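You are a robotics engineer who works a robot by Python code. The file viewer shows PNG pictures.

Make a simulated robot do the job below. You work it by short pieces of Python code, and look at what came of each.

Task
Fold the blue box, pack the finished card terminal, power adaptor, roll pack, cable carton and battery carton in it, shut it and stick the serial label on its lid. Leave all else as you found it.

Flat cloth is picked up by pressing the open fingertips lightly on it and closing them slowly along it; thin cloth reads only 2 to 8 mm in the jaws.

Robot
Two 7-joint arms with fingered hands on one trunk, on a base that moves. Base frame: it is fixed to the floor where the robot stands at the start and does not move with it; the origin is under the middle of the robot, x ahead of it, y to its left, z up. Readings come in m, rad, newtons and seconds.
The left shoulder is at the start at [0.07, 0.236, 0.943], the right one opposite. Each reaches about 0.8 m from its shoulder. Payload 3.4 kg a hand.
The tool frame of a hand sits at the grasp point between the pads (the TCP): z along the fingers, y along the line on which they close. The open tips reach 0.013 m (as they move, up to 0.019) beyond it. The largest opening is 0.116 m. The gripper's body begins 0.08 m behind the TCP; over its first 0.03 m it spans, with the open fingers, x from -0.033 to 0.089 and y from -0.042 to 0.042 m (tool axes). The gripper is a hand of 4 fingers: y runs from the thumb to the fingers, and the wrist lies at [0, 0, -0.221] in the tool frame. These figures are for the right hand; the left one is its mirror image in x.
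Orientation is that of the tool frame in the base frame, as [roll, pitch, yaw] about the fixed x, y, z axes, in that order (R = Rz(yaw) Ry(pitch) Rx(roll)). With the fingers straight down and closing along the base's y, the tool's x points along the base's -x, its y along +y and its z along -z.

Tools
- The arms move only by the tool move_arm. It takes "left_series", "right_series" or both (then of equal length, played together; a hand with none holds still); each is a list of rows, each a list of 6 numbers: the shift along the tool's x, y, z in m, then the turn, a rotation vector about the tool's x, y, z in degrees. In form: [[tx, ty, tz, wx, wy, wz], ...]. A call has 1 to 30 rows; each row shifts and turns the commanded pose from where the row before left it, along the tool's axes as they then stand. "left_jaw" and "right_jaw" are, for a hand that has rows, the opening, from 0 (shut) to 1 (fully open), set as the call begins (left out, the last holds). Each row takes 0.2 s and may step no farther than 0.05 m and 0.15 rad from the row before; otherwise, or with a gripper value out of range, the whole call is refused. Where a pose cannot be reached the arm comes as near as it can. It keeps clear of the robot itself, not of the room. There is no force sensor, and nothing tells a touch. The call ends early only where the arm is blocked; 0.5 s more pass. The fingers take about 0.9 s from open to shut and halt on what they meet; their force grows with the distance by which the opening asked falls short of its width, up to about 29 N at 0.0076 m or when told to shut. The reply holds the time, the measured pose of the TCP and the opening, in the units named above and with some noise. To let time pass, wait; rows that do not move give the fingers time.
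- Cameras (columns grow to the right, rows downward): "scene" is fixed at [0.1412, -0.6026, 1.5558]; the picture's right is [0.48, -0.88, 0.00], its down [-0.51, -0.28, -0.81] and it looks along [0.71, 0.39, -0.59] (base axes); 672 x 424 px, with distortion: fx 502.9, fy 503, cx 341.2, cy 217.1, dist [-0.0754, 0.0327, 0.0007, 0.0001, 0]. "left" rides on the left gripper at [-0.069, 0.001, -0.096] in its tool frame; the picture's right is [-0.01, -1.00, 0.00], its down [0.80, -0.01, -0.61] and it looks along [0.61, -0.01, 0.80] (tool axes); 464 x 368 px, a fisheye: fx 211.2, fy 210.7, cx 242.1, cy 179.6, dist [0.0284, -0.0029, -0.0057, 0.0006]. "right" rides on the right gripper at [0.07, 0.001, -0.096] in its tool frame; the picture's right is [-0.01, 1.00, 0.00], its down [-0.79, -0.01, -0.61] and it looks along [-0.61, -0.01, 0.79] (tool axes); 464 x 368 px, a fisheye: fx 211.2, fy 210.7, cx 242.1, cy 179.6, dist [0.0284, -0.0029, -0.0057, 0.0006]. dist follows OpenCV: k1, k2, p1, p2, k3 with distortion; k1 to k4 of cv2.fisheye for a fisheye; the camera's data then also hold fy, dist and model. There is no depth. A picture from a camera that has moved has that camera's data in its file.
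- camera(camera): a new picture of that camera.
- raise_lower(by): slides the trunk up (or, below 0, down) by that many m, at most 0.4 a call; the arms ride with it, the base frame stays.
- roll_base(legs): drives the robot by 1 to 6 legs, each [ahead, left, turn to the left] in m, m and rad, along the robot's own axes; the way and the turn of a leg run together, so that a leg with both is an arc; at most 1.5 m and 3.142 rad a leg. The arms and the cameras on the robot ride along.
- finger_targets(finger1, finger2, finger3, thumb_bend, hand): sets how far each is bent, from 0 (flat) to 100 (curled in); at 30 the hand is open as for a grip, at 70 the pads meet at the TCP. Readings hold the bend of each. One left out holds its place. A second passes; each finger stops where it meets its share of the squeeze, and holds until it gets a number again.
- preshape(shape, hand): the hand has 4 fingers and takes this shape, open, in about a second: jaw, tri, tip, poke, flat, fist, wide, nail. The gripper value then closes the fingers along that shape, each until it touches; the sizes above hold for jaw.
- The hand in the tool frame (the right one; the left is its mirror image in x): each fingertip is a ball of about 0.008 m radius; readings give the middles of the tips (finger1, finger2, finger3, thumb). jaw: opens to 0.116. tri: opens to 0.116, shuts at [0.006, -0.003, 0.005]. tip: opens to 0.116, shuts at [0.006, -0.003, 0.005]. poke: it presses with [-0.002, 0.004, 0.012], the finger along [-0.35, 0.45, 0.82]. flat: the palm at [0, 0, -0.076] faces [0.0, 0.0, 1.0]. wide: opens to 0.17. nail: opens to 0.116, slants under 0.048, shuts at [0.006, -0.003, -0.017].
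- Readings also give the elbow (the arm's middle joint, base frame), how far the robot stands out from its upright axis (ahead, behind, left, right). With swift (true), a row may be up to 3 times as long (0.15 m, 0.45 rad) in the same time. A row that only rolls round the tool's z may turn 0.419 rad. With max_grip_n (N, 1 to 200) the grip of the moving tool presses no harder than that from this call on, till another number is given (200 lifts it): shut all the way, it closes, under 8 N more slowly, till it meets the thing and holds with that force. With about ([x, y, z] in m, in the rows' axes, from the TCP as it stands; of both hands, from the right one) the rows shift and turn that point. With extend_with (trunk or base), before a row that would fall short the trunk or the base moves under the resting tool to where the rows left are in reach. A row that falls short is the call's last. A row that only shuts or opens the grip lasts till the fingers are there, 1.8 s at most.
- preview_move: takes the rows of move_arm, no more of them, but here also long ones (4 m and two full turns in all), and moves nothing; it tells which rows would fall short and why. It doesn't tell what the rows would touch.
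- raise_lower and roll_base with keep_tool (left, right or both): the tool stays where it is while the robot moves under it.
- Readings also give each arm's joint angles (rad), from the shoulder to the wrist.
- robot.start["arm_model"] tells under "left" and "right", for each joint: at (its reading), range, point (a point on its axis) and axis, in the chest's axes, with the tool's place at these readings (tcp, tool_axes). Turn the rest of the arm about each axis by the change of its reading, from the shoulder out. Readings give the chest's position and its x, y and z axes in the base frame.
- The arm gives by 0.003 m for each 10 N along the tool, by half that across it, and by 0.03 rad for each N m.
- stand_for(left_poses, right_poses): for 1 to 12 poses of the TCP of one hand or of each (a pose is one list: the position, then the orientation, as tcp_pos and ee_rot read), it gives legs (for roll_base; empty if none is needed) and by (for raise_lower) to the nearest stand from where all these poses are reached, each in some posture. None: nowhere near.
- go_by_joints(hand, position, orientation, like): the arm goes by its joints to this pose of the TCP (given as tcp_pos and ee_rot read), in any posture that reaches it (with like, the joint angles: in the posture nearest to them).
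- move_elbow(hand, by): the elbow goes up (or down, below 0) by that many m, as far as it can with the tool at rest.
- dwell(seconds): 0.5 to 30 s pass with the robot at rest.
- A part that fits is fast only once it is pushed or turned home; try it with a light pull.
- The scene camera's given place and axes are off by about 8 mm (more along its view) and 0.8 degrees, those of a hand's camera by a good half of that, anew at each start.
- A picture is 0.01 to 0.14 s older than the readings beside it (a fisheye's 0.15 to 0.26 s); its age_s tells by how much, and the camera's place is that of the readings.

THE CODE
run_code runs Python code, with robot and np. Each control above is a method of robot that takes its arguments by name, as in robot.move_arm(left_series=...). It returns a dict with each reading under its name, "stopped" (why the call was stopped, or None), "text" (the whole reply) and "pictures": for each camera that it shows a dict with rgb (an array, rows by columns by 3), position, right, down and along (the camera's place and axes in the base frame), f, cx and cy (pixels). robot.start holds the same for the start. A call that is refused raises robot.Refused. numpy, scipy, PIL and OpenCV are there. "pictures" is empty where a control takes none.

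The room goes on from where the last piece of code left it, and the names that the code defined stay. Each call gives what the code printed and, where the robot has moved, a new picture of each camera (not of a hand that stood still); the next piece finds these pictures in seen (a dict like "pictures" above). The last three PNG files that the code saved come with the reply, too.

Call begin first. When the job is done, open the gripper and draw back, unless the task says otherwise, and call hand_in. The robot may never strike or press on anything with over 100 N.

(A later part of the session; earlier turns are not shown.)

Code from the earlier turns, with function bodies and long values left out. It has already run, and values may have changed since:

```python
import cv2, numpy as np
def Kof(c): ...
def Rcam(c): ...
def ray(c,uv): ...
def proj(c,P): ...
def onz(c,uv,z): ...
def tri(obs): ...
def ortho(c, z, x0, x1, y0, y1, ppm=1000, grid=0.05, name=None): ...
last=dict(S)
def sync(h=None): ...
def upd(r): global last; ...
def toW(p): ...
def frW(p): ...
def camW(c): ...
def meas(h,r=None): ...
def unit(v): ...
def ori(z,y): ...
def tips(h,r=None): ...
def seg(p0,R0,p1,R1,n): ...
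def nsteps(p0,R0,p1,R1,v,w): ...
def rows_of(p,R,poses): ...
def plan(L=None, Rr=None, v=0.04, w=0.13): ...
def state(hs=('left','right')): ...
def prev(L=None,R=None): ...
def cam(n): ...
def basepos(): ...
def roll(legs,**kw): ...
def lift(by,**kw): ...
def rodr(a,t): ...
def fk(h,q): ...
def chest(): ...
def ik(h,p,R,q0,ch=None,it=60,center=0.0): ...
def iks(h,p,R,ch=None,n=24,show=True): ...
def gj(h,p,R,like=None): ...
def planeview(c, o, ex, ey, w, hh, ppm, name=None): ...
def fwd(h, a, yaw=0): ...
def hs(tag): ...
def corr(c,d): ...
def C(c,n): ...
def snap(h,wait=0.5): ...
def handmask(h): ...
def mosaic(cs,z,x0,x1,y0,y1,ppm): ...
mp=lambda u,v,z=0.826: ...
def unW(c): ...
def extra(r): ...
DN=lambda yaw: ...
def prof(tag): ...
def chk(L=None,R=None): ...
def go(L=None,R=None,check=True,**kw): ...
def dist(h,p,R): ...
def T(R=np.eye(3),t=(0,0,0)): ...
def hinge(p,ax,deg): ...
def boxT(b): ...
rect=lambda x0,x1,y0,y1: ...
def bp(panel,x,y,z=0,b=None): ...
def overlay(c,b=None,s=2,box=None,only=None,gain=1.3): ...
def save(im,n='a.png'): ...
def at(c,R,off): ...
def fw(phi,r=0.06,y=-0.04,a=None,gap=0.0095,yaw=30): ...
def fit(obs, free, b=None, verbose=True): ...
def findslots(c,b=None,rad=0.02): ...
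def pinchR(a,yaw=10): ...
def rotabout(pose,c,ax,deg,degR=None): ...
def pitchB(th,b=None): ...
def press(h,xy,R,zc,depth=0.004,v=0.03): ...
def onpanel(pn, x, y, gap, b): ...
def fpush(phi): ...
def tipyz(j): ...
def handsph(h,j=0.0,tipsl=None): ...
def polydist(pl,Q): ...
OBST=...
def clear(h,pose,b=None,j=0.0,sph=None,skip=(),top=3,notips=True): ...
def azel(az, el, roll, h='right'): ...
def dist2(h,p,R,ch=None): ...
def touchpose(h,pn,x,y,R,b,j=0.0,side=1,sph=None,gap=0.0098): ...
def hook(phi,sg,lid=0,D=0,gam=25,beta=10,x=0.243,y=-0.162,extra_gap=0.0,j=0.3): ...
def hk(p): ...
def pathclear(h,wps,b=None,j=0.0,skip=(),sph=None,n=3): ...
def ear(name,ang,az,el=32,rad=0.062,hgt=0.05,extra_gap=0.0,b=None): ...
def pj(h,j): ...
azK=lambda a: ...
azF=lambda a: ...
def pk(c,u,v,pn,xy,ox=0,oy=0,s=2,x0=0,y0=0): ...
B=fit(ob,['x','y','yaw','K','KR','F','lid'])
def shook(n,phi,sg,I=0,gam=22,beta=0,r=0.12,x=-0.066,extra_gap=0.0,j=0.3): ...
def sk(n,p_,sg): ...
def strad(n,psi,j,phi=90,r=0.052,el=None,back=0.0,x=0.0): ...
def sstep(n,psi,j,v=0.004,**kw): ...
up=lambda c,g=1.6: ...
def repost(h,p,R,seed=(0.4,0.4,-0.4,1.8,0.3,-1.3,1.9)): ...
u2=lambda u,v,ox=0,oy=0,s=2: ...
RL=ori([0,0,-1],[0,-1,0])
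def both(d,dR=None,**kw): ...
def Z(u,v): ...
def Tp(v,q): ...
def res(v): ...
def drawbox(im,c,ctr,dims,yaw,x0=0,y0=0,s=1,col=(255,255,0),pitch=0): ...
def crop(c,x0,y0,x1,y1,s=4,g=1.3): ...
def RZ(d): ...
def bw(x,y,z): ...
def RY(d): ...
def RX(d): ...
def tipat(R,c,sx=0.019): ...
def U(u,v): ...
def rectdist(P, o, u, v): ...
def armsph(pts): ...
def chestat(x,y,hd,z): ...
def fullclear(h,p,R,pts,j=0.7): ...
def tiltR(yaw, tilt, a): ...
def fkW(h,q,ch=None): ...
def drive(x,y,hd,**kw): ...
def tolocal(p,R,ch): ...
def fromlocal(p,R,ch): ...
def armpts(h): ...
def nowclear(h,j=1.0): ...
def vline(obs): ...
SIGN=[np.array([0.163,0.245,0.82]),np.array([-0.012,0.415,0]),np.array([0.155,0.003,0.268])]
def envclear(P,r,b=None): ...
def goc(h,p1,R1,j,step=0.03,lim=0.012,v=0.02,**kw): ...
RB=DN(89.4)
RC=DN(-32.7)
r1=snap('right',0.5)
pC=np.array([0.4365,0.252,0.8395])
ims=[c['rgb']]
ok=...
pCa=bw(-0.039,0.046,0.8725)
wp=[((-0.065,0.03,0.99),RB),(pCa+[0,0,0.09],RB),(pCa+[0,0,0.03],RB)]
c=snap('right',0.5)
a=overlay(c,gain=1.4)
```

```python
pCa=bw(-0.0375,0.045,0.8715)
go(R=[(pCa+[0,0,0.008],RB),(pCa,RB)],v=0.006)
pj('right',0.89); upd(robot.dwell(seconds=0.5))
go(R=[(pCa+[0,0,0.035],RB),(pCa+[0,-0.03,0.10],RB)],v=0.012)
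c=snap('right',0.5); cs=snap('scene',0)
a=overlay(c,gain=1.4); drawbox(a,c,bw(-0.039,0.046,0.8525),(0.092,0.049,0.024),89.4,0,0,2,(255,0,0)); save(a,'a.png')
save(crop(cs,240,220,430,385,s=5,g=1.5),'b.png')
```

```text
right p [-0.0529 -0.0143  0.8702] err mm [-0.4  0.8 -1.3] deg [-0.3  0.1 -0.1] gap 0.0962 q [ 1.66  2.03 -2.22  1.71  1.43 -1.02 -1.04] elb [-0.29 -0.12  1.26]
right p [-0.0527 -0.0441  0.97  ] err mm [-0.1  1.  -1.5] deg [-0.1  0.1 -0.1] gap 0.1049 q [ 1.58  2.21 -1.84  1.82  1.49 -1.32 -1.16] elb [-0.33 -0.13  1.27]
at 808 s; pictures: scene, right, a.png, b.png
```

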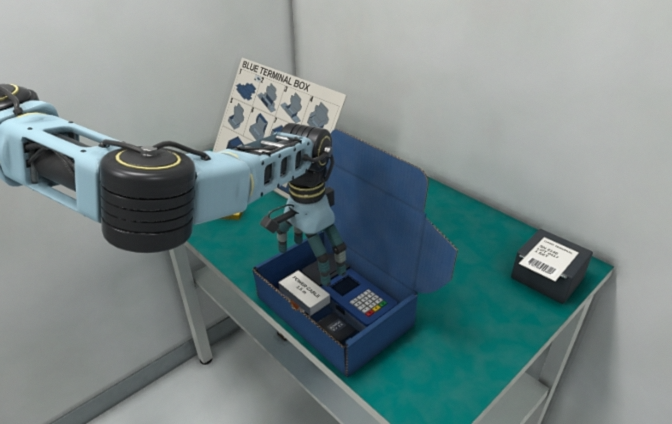

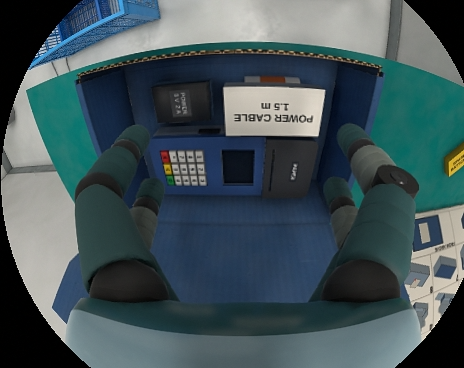

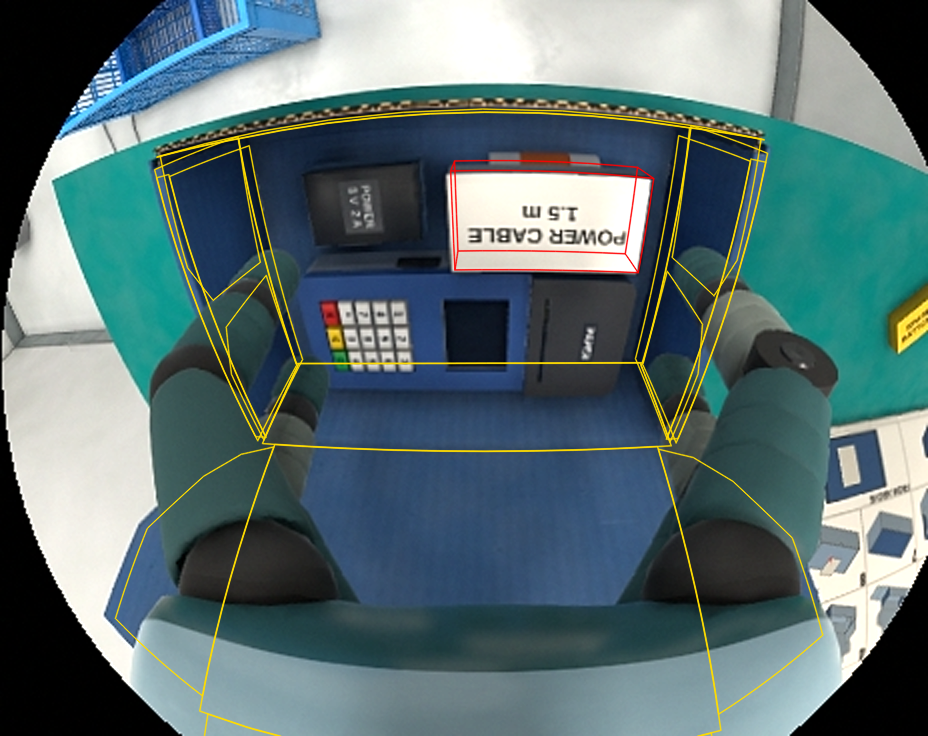

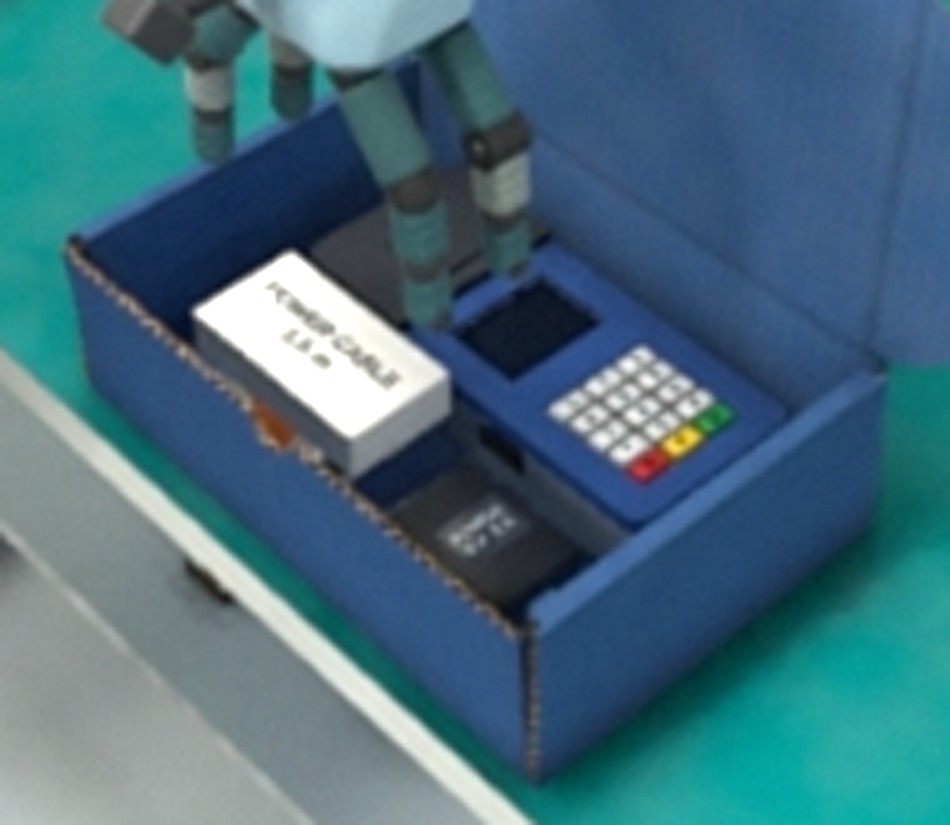

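```python
OBST['cable']=(tuple(bw(-0.0385,0.0445,0.8645)),(0.025,0.047,0.012))
OBST['adaptor']=(tuple(bw(-0.039,-0.052,0.8355)),(0.021,0.031,0.0115))
for y in (-0.055,-0.058,-0.061):
    for j in (0.53,0.6): print(y,j,clear('right',(bw(-0.039,y,0.8635),RB),j=j,top=3))
RBa=DN(131)
wp=[((-0.06,0.05,1.0),DN(100)),((-0.02,0.33,0.97),RBa),((0.016,0.366,0.93),RBa)]
print(pathclear('right',wp,j=0.8),chk(R=wp))
go(R=wp,v=0.035,rj=0.8)
r1=snap('right',0.5); print(nowclear('right',0.8))
go(R=[((0.016,0.366,0.88),RBa)],v=0.02)
r2=snap('right',0.5)
a=up(r1,1.2); b=up(r2,1.2); drawbox(b,r2,(0.016,0.366,0.82),(0.064,0.045,0.018),-49,0,0,2,(255,0,0)); save(a,'a.png'); save(b,'b.png')
```

```text
-0.055 0.53 [(-0.8, 'cable', 'dist'), (4.7, 'adaptor', 'tip'), (5.3, 'IR', 'prox')]
-0.055 0.6 [(-3.7, 'cable', 'dist'), (4.1, 'GR', 'prox'), (4.1, 'IR', 'prox')]
-0.058 0.53 [(2.2, 'cable', 'dist'), (2.3, 'IR', 'prox'), (2.3, 'GR', 'prox')]
-0.058 0.6 [(-0.7, 'cable', 'dist'), (1.1, 'GR', 'prox'), (1.1, 'IR', 'prox')]
-0.061 0.53 [(-0.7, 'IR', 'prox'), (-0.7, 'GR', 'prox'), (4.0, 'adaptor', 'tip')]
-0.061 0.6 [(-1.9, 'GR', 'prox'), (-1.9, 'IR', 'prox'), (2.3, 'cable', 'dist')]
[(67.4, 'F', 'tip', 0.0), (68.7, 'GL', 'tip', 0.04), (68.7, 'IL', 'tip', 0.04)] []
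right p [0.0166 0.3674 0.9302] err mm [0.6 1.4 0.2] deg [-0.   0.1 -0.3] gap 0.0919 q [ 1.46  0.94 -1.84  1.3   1.61 -1.21 -1.14] elb [-0.13  0.12  1.26]
{'sign': 0.122, 'wall': 0.456, 'lwall': 0.282, 'lid': 0.176}
right p [0.0177 0.3652 0.8783] err mm [ 1.7 -0.8 -1.7] deg [-0.   0.1 -0.3] gap 0.0919 q [ 1.35  0.88 -1.83  1.19  1.6  -1.12 -1.17] elb [-0.13  0.14  1.23]
at 814 s; pictures: scene, right, a.png, b.png
```

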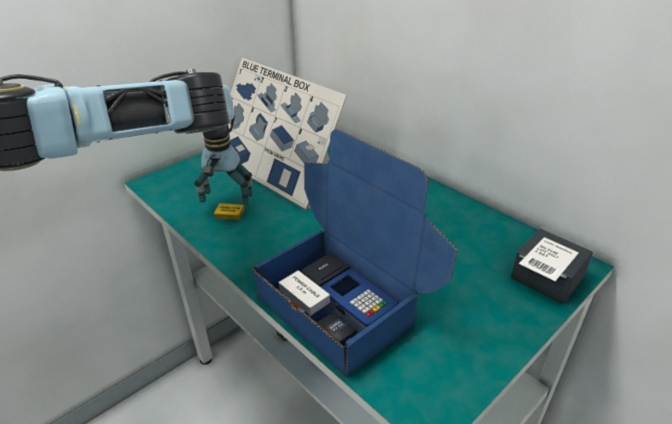

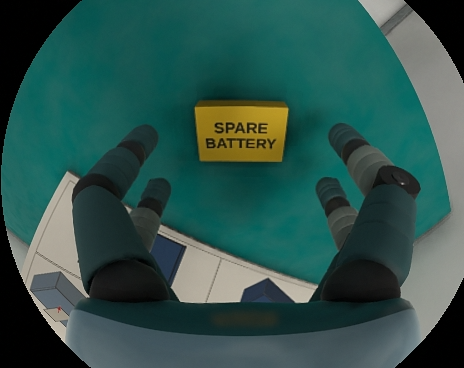

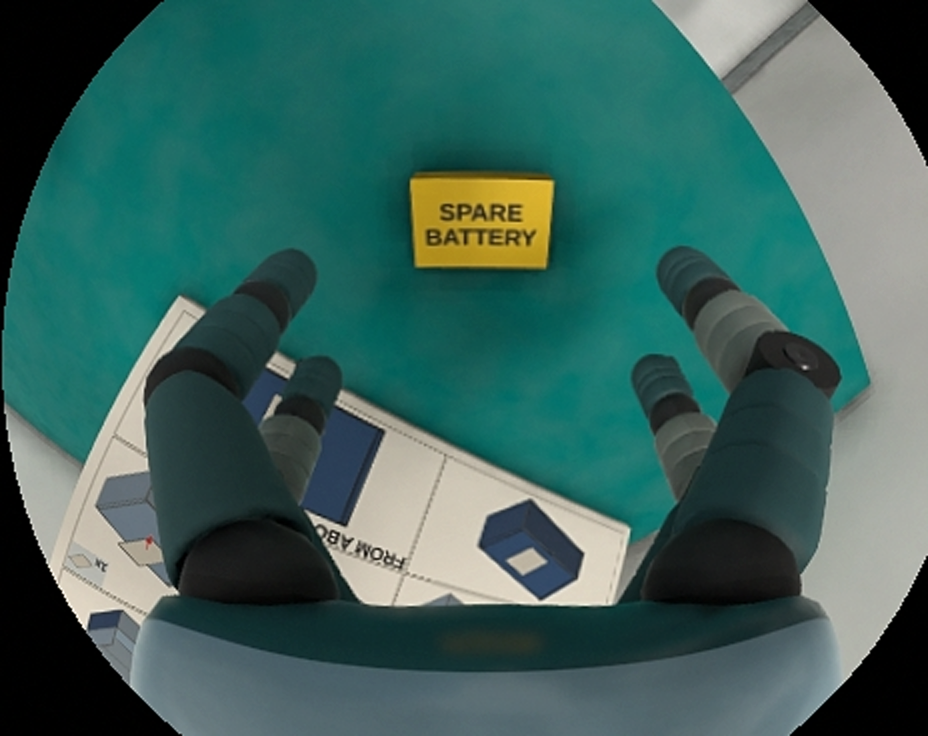

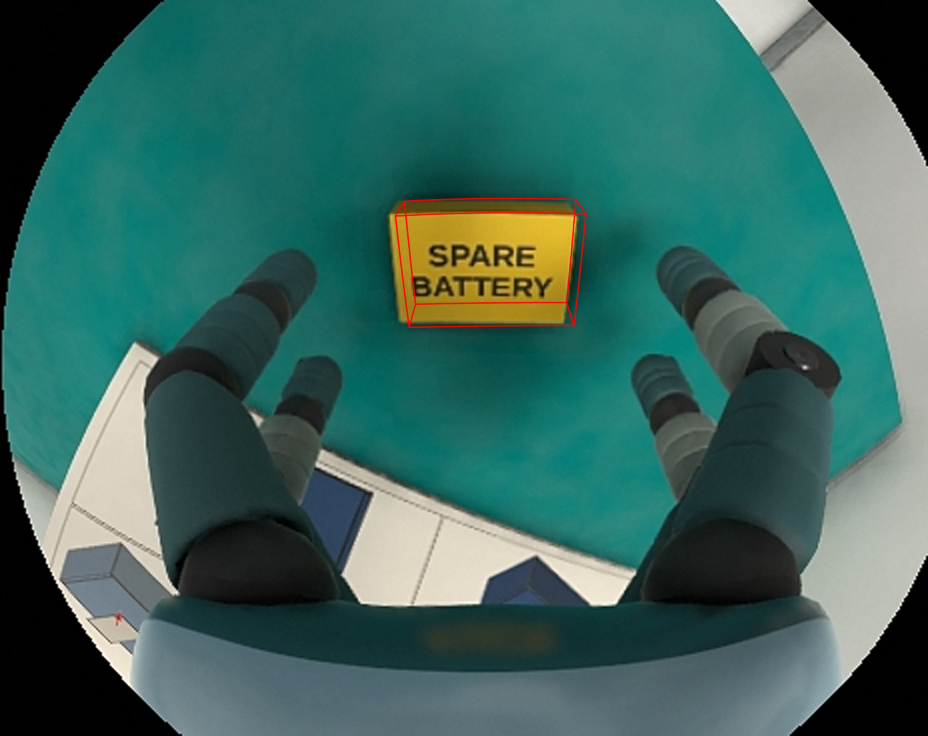

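```python
P=[]
for a,b in [((410,178),(389,212)),((554,180),(577,213)),((547,269),(565,323)),((415,268),(400,322))]:
    r=tri([(r1,U(*a)),(r2,U(*b))]); P.append(r[0])
P=np.array(P); print(P,P.mean(0),np.linalg.norm(P[1]-P[0]),np.linalg.norm(P[2]-P[1]))
P=np.array([onz(r2,U(*b),0.837)[0] for b in [(389,212),(577,213),(565,323),(400,322)]]); print(P.mean(0))
OBST.pop('battery',None)
pB=np.r_[P.mean(0)[:2]-[0.001,0],0.8365]
go(R=[(pB+[0,0,0.02],RBa),(pB,RBa)],v=0.008)
print(tips('right'))
for j in (0.62,0.54,0.49):
    pj('right',j); c=snap('right',0.5); print(j,np.array(last['right_fingertips']).round(4)[:,1],last['right_finger_gap'])
ims=[c['rgb']]
go(R=[(pB+[0,0,0.03],RBa)],v=0.01)
c=snap('right',0.5); ims.append(c['rgb']); print(np.array(last['right_fingertips']).round(4)[:,1])
save(np.hstack(ims),'a.png')
```

```text
[[ 0.0222  0.3253  0.8334]
 [-0.0186  0.3776  0.8267]
 [ 0.0164  0.406   0.8308]
 [ 0.0589  0.3545  0.8311]] [0.0197 0.3658 0.8305] 0.06667611116489482 0.045258754519312605
[0.0173 0.3633 0.837 ]
right p [0.0182 0.3648 0.8345] err mm [ 1.8  1.5 -2. ] deg [-0.   0.1 -0.3] gap 0.0919 q [ 1.28  0.8  -1.87  1.06  1.64 -1.02 -1.22] elb [-0.14  0.15  1.21]
[[-0.0316  0.3931  0.8289]
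 [-0.0024  0.4187  0.8291]
 [ 0.0678  0.336   0.8288]
 [ 0.0398  0.3122  0.8315]]
0.62 [ 0.0441  0.044  -0.0441 -0.0438] 0.0725
0.54 [ 0.0387  0.0385 -0.0385 -0.0395] 0.0616
0.49 [ 0.0385  0.0382 -0.0382 -0.0371] 0.0588
right p [0.0172 0.3641 0.8651] err mm [ 0.9  0.8 -1.4] deg [-0.   0.1 -0.3] gap 0.0591 q [ 1.34  0.86 -1.86  1.16  1.62 -1.08 -1.18] elb [-0.13  0.14  1.23]
[ 0.0385  0.0382 -0.0382 -0.0366]
at 823 s; pictures: scene, right, a.png
```

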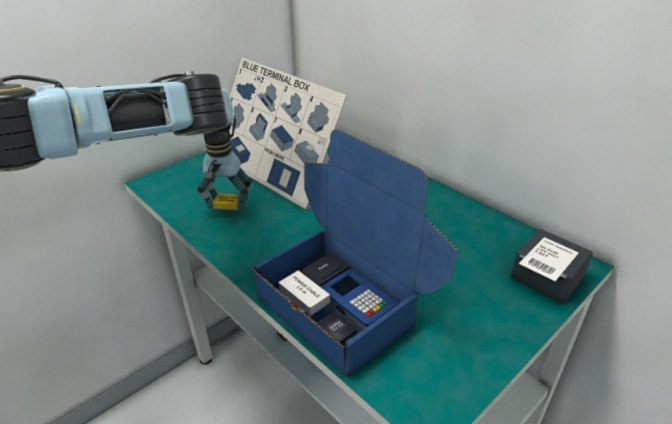

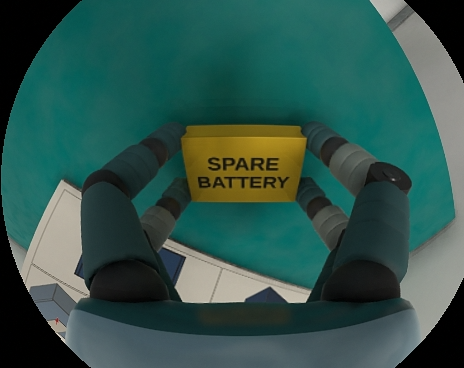

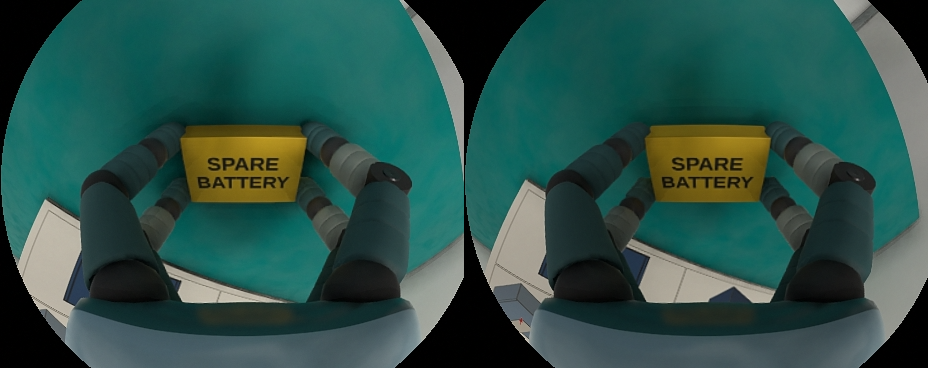

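```python
pBa=bw(-0.039,-0.058,0.8635)
wp=[((0.0,0.35,0.97),RBa),((-0.06,0.05,0.98),DN(100)),(pBa+[0,0,0.10],RB),(pBa+[0,0,0.045],RB)]
print(pathclear('right',wp,j=0.52),chk(R=wp))
go(R=wp,v=0.025,w=0.1)
c=snap('right',0.5); print(nowclear('right',0.52))
a=overlay(c,gain=1.5); drawbox(a,c,bw(-0.0385,0.0445,0.8525),(0.094,0.049,0.024),89.4,0,0,2,(255,0,0)); drawbox(a,c,bw(-0.039,-0.052,0.824),(0.061,0.041,0.023),89.4,0,0,2,(255,0,0)); save(a,'a.png')
```

```text
[(18.7, 'GR', 'tip', 0.98), (18.7, 'IR', 'tip', 0.98), (24.3, 'FR', 'tip', 0.98)] []
right p [-0.0547 -0.1194  0.9091] err mm [ 0.4 -1.3  0.6] deg [0.1 0.1 0.2] gap 0.0589 q [ 1.66  2.2  -2.07  1.54  1.52 -1.15 -1.41] elb [-0.33 -0.13  1.26]
{'sign': 0.377, 'wall': 0.529, 'lwall': 0.518, 'lid': 0.077}
at 829 s; pictures: scene, right, a.png
```

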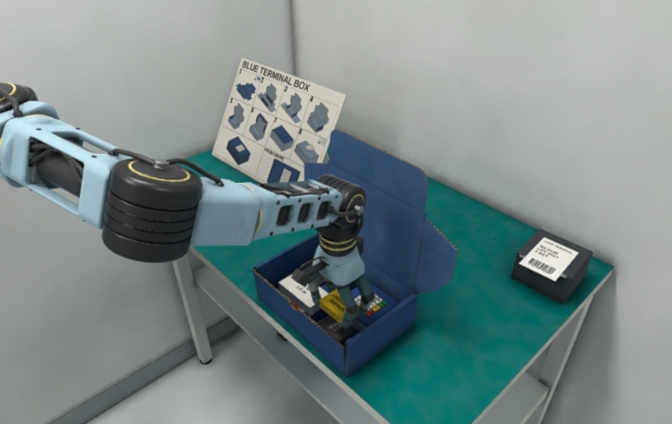

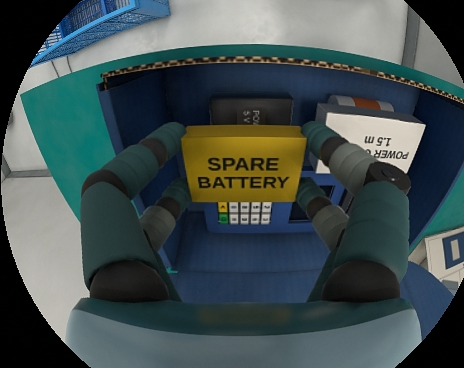

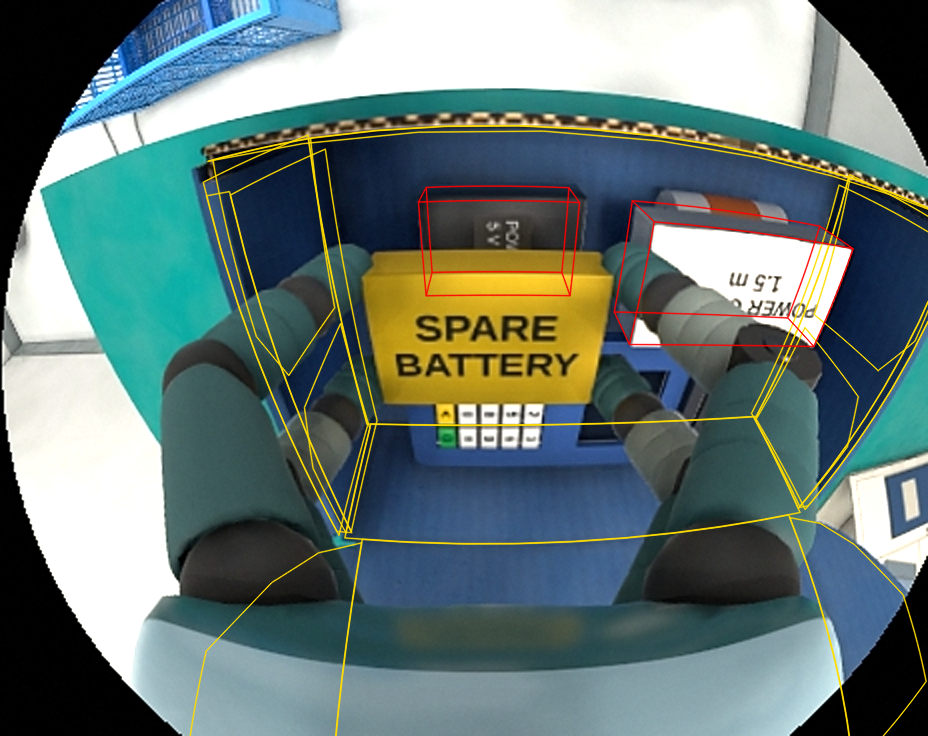

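```python
pBa=bw(-0.039,-0.058,0.8625)
go(R=[(pBa+[0,0,0.012],RB),(pBa,RB)],v=0.006)
pj('right',0.595); upd(robot.dwell(seconds=0.5)); print(np.array(last['right_fingertips']).round(4)[:,1])
go(R=[(pBa+[0,0,0.04],RB),(pBa+[0,0.04,0.11],RB)],v=0.012)
c=snap('right',0.5); cs=snap('scene',0)
a=overlay(c,gain=1.4); drawbox(a,c,bw(-0.039,-0.058,0.847),(0.064,0.045,0.016),89.4,0,0,2,(255,0,0)); save(a,'a.png')
save(crop(cs,240,220,430,385,s=5,g=1.5),'b.png')
```

```text
right p [-0.0554 -0.1182  0.8635] err mm [-0.3 -0.1  1. ] deg [-0.   0.   0.2] gap 0.0589 q [ 1.73  2.13 -2.25  1.44  1.54 -1.02 -1.43] elb [-0.32 -0.12  1.24]
[ 0.0419  0.0421 -0.0425 -0.0419]
right p [-0.0549 -0.0769  0.9714] err mm [ 0.2  1.2 -1.1] deg [-0.   0.   0.2] gap 0.0684 q [ 1.57  2.25 -1.84  1.75  1.52 -1.31 -1.27] elb [-0.34 -0.13  1.28]
at 837 s; pictures: scene, right, a.png, b.png
```

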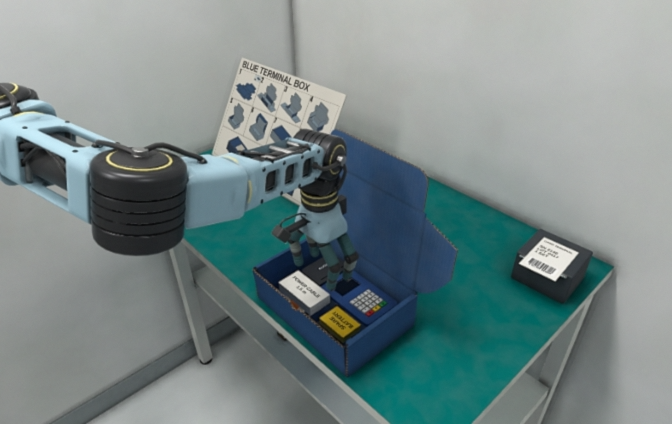

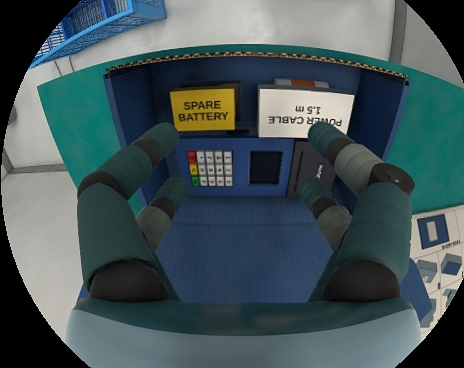

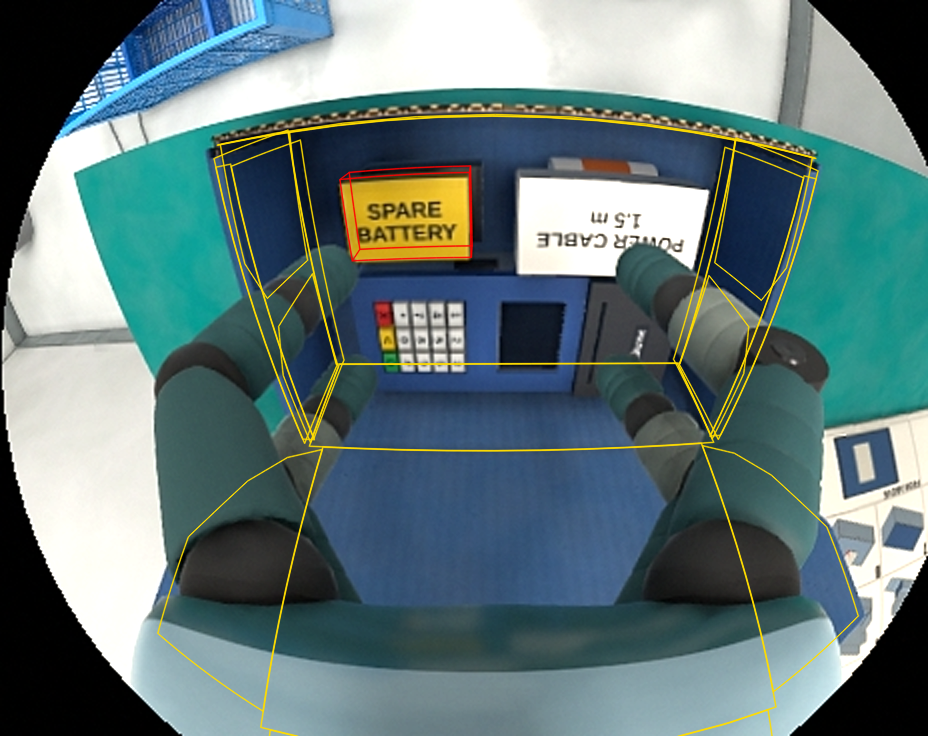

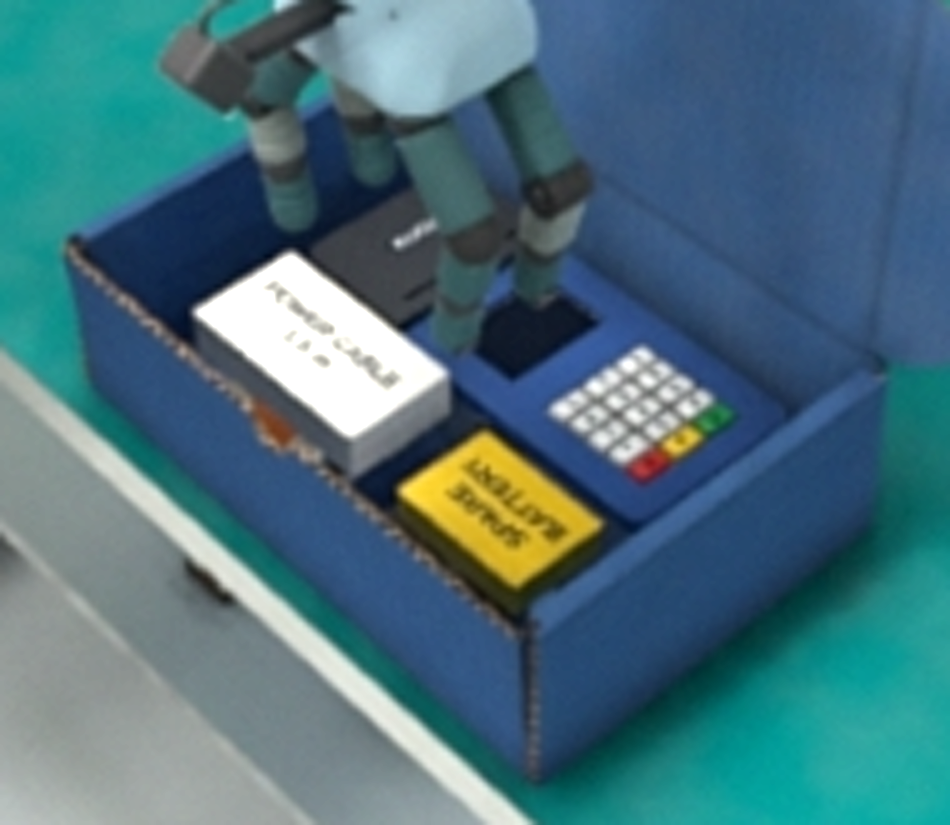

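```python
Rs=azel(5,25,0,'right')
wp=[((-0.05,0.1,1.0),DN(90)),((0.03,0.38,0.96),DN(90))]
print(chk(R=wp)); go(R=wp,v=0.04,rj=1.0)
iks('right',np.array([0.12,0.36,0.92]),Rs)
# camera toward robot, hand tilted so that it looks at the sign
Rs2=RY(-20)@DN(90); print(Rs2[:,2],Rs2@np.array([-0.61,0,0.79]))
```

```text
[]
right p [0.0304 0.3794 0.9596] err mm [ 0.4 -0.6 -0.4] deg [-0.2  0.2 -0.3] gap 0.1159 q [ 1.52  0.9  -1.82  1.23  1.64 -1.29 -0.46] elb [-0.13  0.13  1.26]
   right [ 0.17  0.07  0.17  1.47  2.43  0.72 -0.73] margin 0.43 elbow [-0.33  0.17  1.02]
   right [ 1.16  0.93 -1.87  1.47  0.02 -1.15 -2.6 ] margin 0.40 elbow [-0.14  0.11  1.2 ]
   right [ 0.26 -0.21  0.48  1.47 -0.76 -0.54  2.08] margin 0.20 elbow [-0.36  0.23  1.03]
   right [ 1.51 -0.38  2.41  1.47 -2.39  0.53  2.11] margin 0.02 elbow [-0.28  0.38  1.24]
[ 0.342   0.     -0.9397] [ 0.8434 -0.     -0.5337]
at 840 s; pictures: scene, right
```

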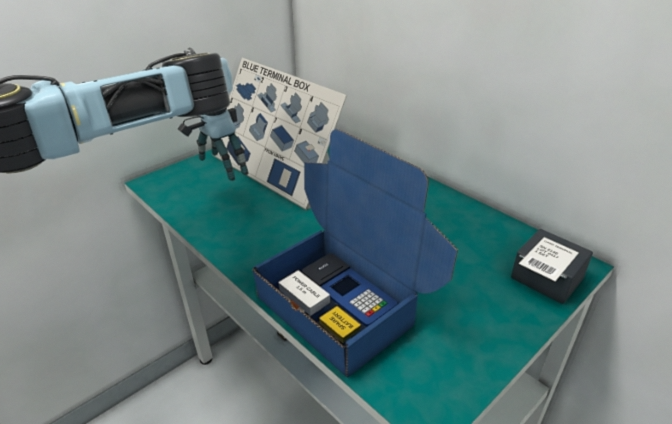

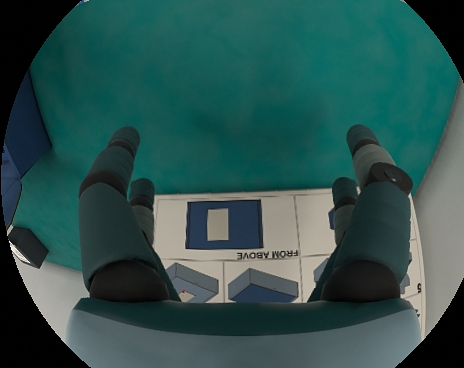

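```python
Rs2=RY(-35)@DN(90)
wp=[((0.14,0.36,0.94),Rs2)]
print(chk(R=wp))
goc('right',(0.14,0.36,0.92),Rs2,1.0,step=0.05,v=0.03)
s1=snap('right',0.5)
goc('right',(0.17,0.36,0.98),RY(-50)@DN(90),1.0,step=0.05,v=0.03)
s2=snap('right',0.5)
o=SIGN[0]+SIGN[1]+SIGN[2]; ex=-SIGN[1]/np.linalg.norm(SIGN[1]); ey=-SIGN[2]/np.linalg.norm(SIGN[2])
save(np.clip(planeview(s1,o+ex*0.15+ey*0.1,ex,ey,0.28,0.22,3500)*1.3,0,255).astype(np.uint8),'a.png')
save(np.clip(planeview(s2,o+ex*0.1+ey*0.08,ex,ey,0.33,0.24,3500)*1.3,0,255).astype(np.uint8),'b.png')
```

```text
[]
[0.1392 0.361  0.9171] {'sign': 0.04, 'wall': 0.368, 'lwall': 0.28, 'lid': 0.17} elbow [-0.13  0.13  1.25] q [ 1.44  0.88 -1.98  1.23  0.96 -0.92 -0.04]
[0.1706 0.3599 0.9774] {'sign': 0.048, 'wall': 0.34, 'lwall': 0.281, 'lid': 0.17} elbow [-0.13  0.12  1.26] q [ 1.51  0.93 -2.01  1.35  0.63 -0.99  0.17]
at 847 s; pictures: scene, right, a.png, b.png
```

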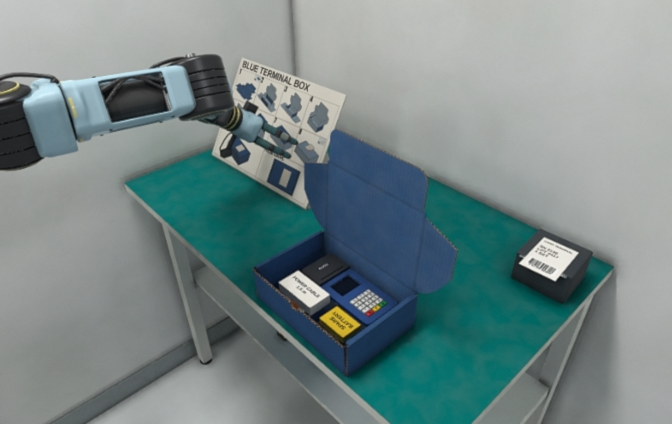

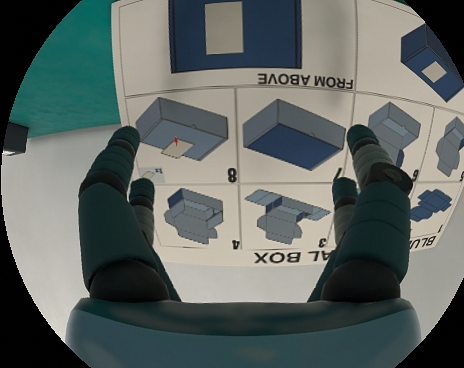

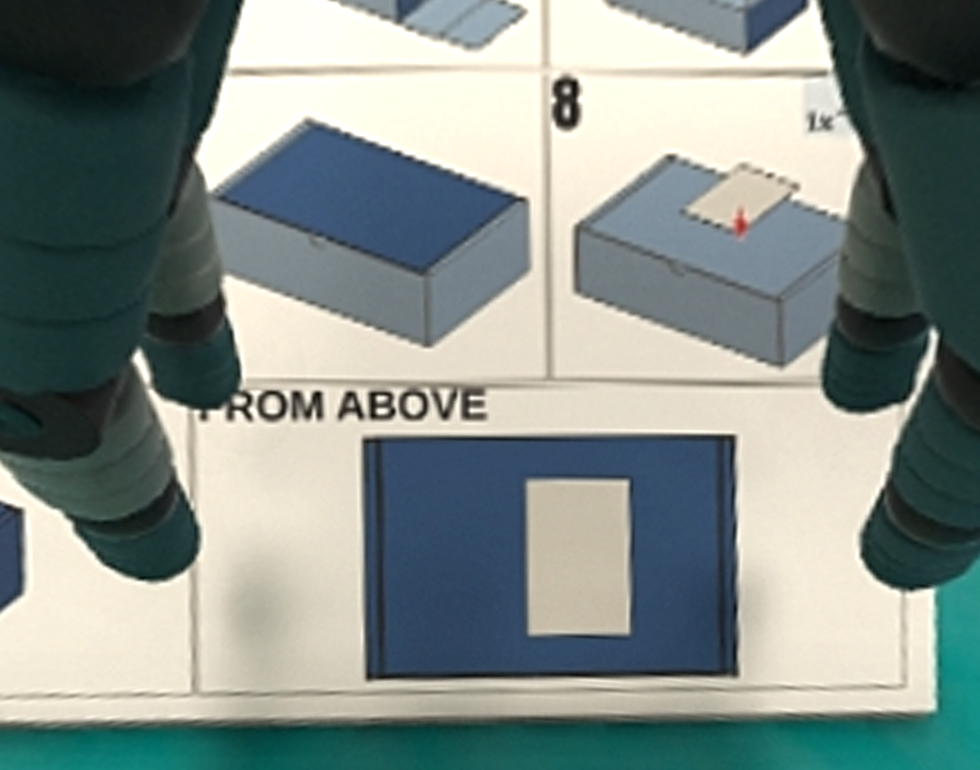

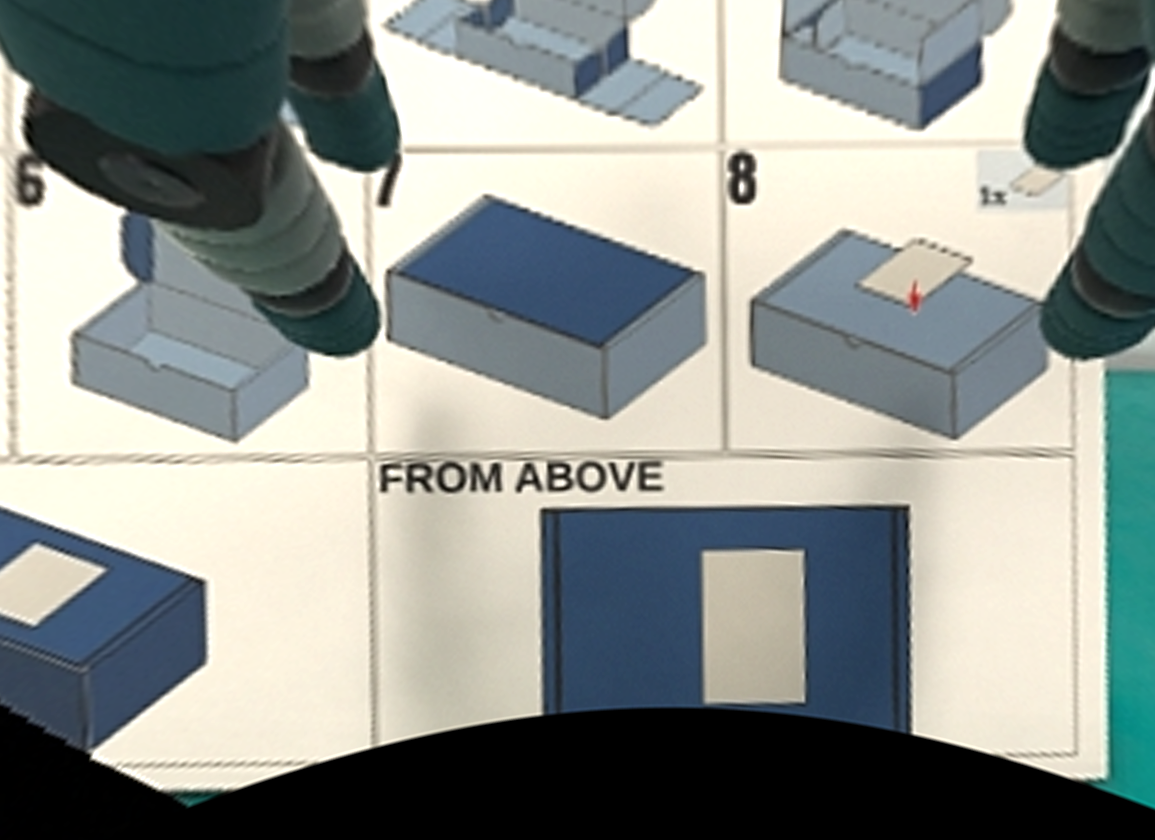

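```python
go(R=[((0.05,0.33,1.02),RY(-20)@DN(90)),((-0.12,0.1,1.05),DN(70)),((-0.16,-0.02,1.05),DN(60))],v=0.04,rj=0.7)
drive(-0.60,0.05,5)
state()
c,Cc=chest()
wp=[(c+Cc@np.array([0.16,0.25,-0.66]),RZ(95)@RL),(c+Cc@np.array([0.25,0.29,-0.5]),RZ(95)@RL),(c+Cc@np.array([0.33,0.3,-0.33]),RZ(95)@RL)]
print([w[0].round(2) for w in wp],chk(L=wp))
```

```text
right p [-0.1589 -0.0184  1.0495] err mm [ 1.1  1.6 -0.5] deg [-0.1  0.3  0.1] gap 0.0829 q [-0.97  0.48  1.4   2.31  1.25 -2.02 -0.64] elb [-0.43 -0.1   1.15]
base (array([-0.6002,  0.0506]), 0.07399999999999998)
left p [-0.5146  0.2449  0.5375] err mm [0. 0. 0.] deg [0. 0. 0.] gap 0.0346 q [ 0.1   0.48 -1.66  1.06  0.12 -0.58  1.56] elb [-0.53  0.39  1.03]
right p [-0.4276 -0.4582  1.0498] err mm [0. 0. 0.] deg [0. 0. 0.] gap 0.0829 q [-0.97  0.48  1.4   2.31  1.25 -2.02 -0.64] elb [-0.68 -0.35  1.15]
[array([-0.46,  0.31,  0.62]), array([-0.37,  0.35,  0.78]), array([-0.29,  0.37,  0.95])] []
at 856 s; pictures: scene, right, left
```

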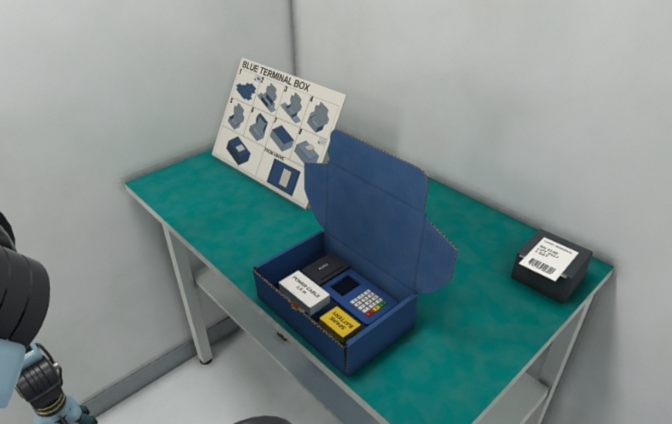

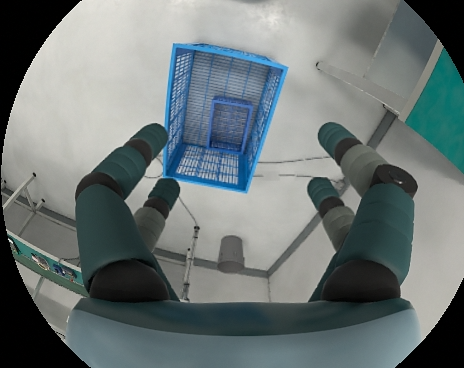

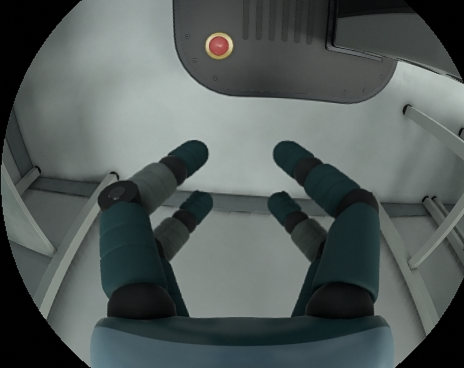

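```python
c=C(seen['right'],'right'); cs=C(seen['scene'],'scene')
print([onz(c,uv,0.3975)[0].round(2) for uv in((173,44),(288,66),(248,193),(163,176))])
save(overlay(cs,s=4,box=(240,115,470,385),gain=1.4),'a.png')
go(L=wp,v=0.04)
```

```text
[array([-0.67, -0.47,  0.4 ]), array([-0.28, -0.43,  0.4 ]), array([-0.22, -1.  ,  0.4 ]), array([-0.62, -1.04,  0.4 ])]
left p [-0.2915  0.3703  0.9527] err mm [ 0.3  1.2 -0.2] deg [ 0.1  0.  -0.1] gap 0.0346 q [ 0.85  1.46 -1.24  2.3   1.25 -1.34  0.88] elb [-0.52  0.56  1.26]
at 859 s; pictures: scene, left, a.png
```

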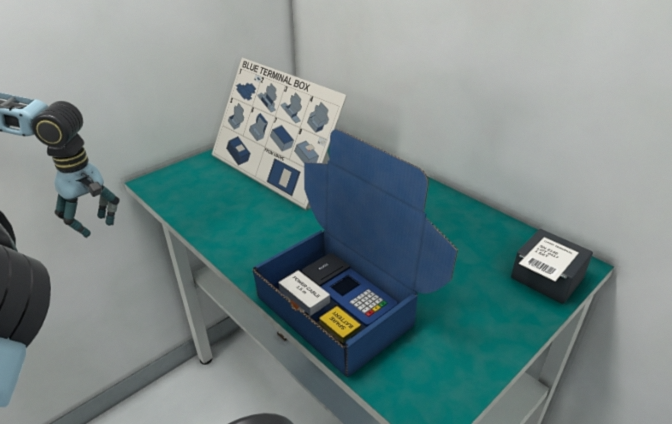

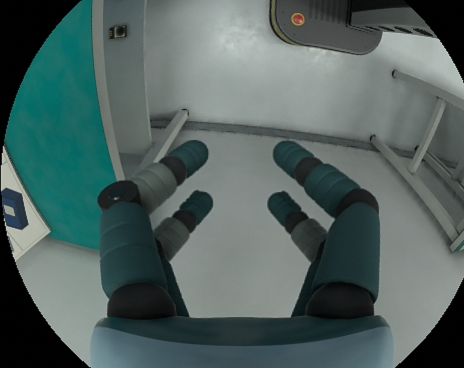

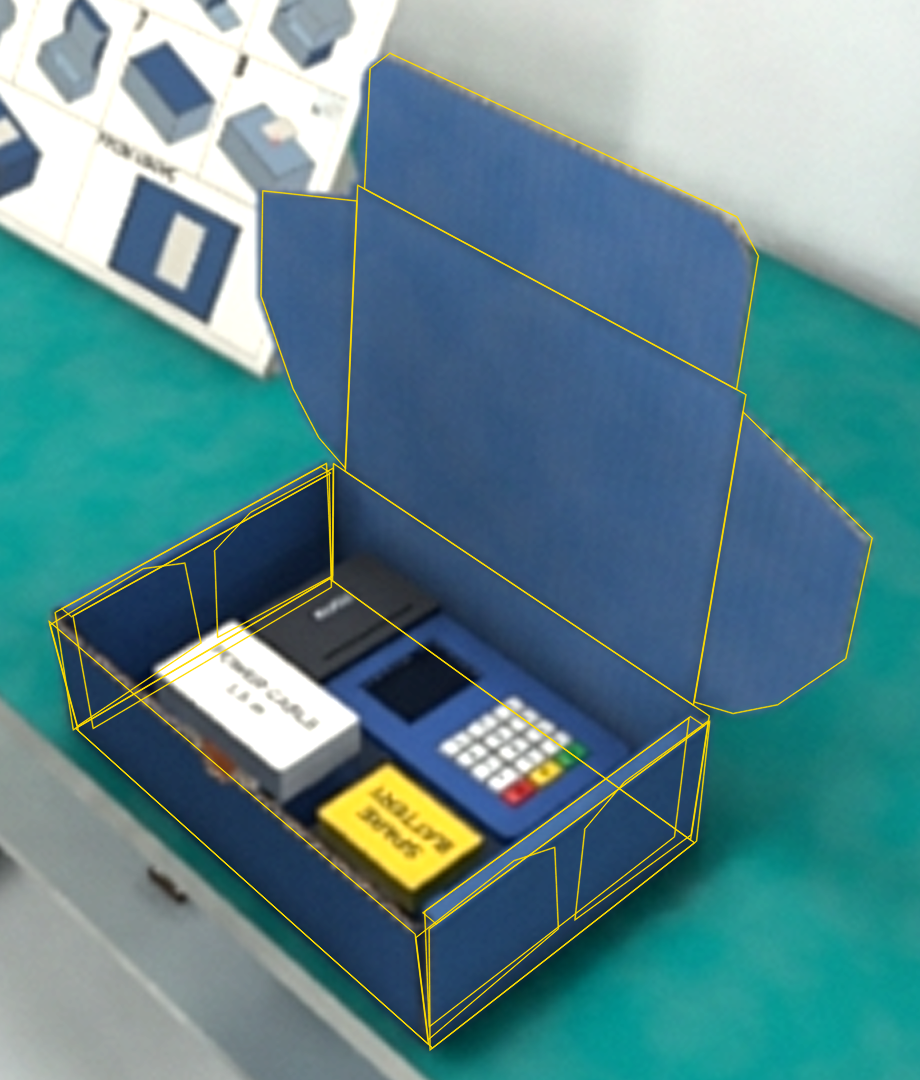

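```python
for k in ('adaptor',): OBST.pop(k,None)
OBST['battery']=(tuple(bw(-0.039,-0.058,0.845)),(0.023,0.033,0.02))
YW=RZ(B['yaw'])
RPu=YW@RY(-12)@DN(90); JP=0.55
def push_t(th,b=None,r=0.056,y=-0.05,back=0.0):
    b=dict(b or B,tuck=th); return at(onpanel('tuck',0.3325+r,y,0.0098+back,b),RPu,(-0.019,0,0.0045))
JS=0.55
def supp(R,b=None,back=0.0,hh=0.136,y=0.06):
    b=b or B; return at(onpanel('lid',0.165+hh,y,-0.0098-back,b),R,(-0.019*SG,0,0.0045))
chT=chestat(-0.43,-0.06,0,1.30)
for roll_,SG in ((0,1),(180,-1)):
    Rsu=azel(-0.6,5,roll_,'left'); ps=supp(Rsu); print('roll',roll_,ps[0],Rsu[:,0])
    for th in (0,60,80,100,110): print('  ',th,clear('left',ps,dict(B,tuck=th),j=JS,skip=('lid',),top=3))
    iks('left',*ps,chT)
for th in (0,30,60,80,100): 
    pp=push_t(th); print(th,pp[0],clear('right',pp,dict(B,tuck=th),j=JP,top=2))
iks('right',*push_t(0),chT); iks('right',*push_t(100),chT)
```

```text
roll 0 [ 0.0707 -0.0014  1.0197] [-0.0872  0.0009 -0.9962]
   0 [(14.3, 'DL', 'tip'), (16.5, 'lid', 'dist'), (23.6, 'tuck', 'tip')]
   60 [(14.3, 'DL', 'tip'), (16.5, 'lid', 'dist'), (23.6, 'tuck', 'tip')]
   80 [(14.3, 'DL', 'tip'), (16.5, 'lid', 'dist'), (20.5, 'tuck', 'cam')]
   100 [(6.8, 'tuck', 'prox'), (14.3, 'DL', 'tip'), (16.5, 'lid', 'dist')]
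   110 [(-5.8, 'tuck', 'prox'), (14.3, 'DL', 'tip'), (16.5, 'lid', 'dist')]
   left [-0.05  0.26 -0.81  1.92  1.94  0.86 -0.24] margin 0.60 elbow [-0.35  0.23  1.03]
   left [ 1.1   0.46 -2.01  1.92 -0.54 -1.64 -2.73] margin 0.27 elbow [-0.14  0.27  1.17]
   left [-0.28 -0.03 -0.55  1.92 -1.36 -0.54  2.75] margin 0.25 elbow [-0.41  0.15  1.03]
roll 180 [ 0.0707 -0.0014  1.0197] [ 0.0872 -0.0009  0.9962]
   0 [(14.3, 'DL', 'tip'), (16.5, 'lid', 'dist'), (23.6, 'tuck', 'tip')]
   60 [(14.3, 'DL', 'tip'), (16.5, 'lid', 'dist'), (23.6, 'tuck', 'tip')]
   80 [(14.3, 'DL', 'tip'), (16.5, 'lid', 'dist'), (23.3, 'tuck', 'tip')]
   100 [(6.8, 'tuck', 'prox'), (14.3, 'DL', 'tip'), (16.5, 'lid', 'dist')]
   110 [(-5.8, 'tuck', 'prox'), (14.3, 'DL', 'tip'), (16.5, 'lid', 'dist')]
   left [ 0.45  0.52 -1.33  1.92 -0.93 -1.28  0.02] margin 0.60 elbow [-0.25  0.29  1.08]
   left [-0.05  0.26 -0.81  1.92 -1.2  -0.86 -0.24] margin 0.60 elbow [-0.35  0.23  1.03]
   left [-0.3  -0.06 -0.53  1.92  1.77  0.5   2.74] margin 0.26 elbow [-0.42  0.14  1.03]
   left [ 0.82  0.53 -1.72  1.92  2.41  1.5  -2.92] margin 0.08 elbow [-0.18  0.29  1.13]
0 [ 0.0834 -0.1115  1.1241] [(-5.6, 'tuck', 'dist'), (42.7, 'lid', 'tip')]
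30 [ 0.0539 -0.1112  1.1241] [(0.4, 'tuck', 'tip'), (47.5, 'lid', 'tip')]
60 [ 0.0285 -0.111   1.1094] [(0.4, 'tuck', 'tip'), (47.5, 'lid', 'tip')]
80 [ 0.0172 -0.1108  1.0932] [(0.4, 'tuck', 'tip'), (47.5, 'lid', 'tip')]
100 [ 0.0121 -0.1108  1.0741] [(0.4, 'tuck', 'tip'), (47.5, 'lid', 'tip')]
   right [ 1.72  0.42 -1.63  1.61  1.52 -1.49 -0.37] margin 0.52 elbow [-0.1  -0.38  1.34]
   right [ 1.73  0.42 -1.65  1.61 -1.62  1.48  2.77] margin 0.23 elbow [-0.1  -0.38  1.34]
   right [ 1.64  0.51 -1.68  1.93  1.4  -1.45 -0.13] margin 0.55 elbow [-0.11 -0.4   1.32]
   right [ 1.11  0.43 -1.14  1.93  1.03 -1.86 -0.28] margin 0.14 elbow [-0.12 -0.39  1.2 ]
   right [ 1.49  0.51 -1.52  1.93 -1.84  1.57  2.99] margin 0.01 elbow [-0.11 -0.41  1.28]
at 859 s; pictures: none, as the robot has not moved
```

```python
SG=-1; Rsu=azel(-0.6,5,180,'left')
chT=chestat(-0.43,-0.06,0,chest()[0][2])
sL=supp(Rsu,hh=0.13,y=0.0); sL0=(sL[0]+[-0.16,0.12,0.0],azel(-15,10,180,'left'))
pR0=(np.array([-0.04,-0.2,1.12]),RPu)
lL=tolocal(*sL0,chT); lR=tolocal(*pR0,chT)
p,R=fromlocal(*lL,chest()); print(p); repost('left',p,R,seed=(0.45,0.52,-1.33,1.92,-0.93,-1.28,0.02))
p,R=fromlocal(*lR,chest()); print(p); repost('right',p,R,seed=(1.64,0.6,-1.68,1.93,1.4,-1.45,-0.13))
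drive(-0.50,-0.06,0)
state()
```

```text
[-0.2686  0.189   1.0135]
want [-0.09  1.07 -1.23  2.47 -1.24 -1.09  0.09] 0.0 0.05
left p [-0.2689  0.189   1.0138] err mm [-0.3 -0.1  0.3] deg [-0.1 -0.   0.2] gap 0.0346 q [-0.11  1.06 -1.21  2.47 -1.25 -1.09  0.08] elb [-0.57  0.51  1.12]
[-0.199  -0.0643  1.1183]
want [ 1.84  0.89 -1.65  2.27  1.58 -1.53 -0.19] 0.0 0.25
right p [-0.2001 -0.0638  1.1184] err mm [-1.   0.5  0.1] deg [-0.  -0.3  0.2] gap 0.0829 q [ 1.75  0.91 -1.58  2.29  1.53 -1.56 -0.18] elb [-0.31 -0.36  1.32]
base (array([-0.5004, -0.063 ]), 0.0)
left p [-0.1584  0.057   1.0123] err mm [0. 0. 0.] deg [0. 0. 0.] gap 0.0346 q [-0.12  1.05 -1.21  2.45 -1.26 -1.08  0.1 ] elb [-0.44  0.4   1.13]
right p [-0.1074 -0.2021  1.1181] err mm [0. 0. 0.] deg [0. 0. 0.] gap 0.0829 q [ 1.75  0.91 -1.58  2.29  1.54 -1.56 -0.18] elb [-0.24 -0.5   1.32]
at 869 s; pictures: scene, right, left
```

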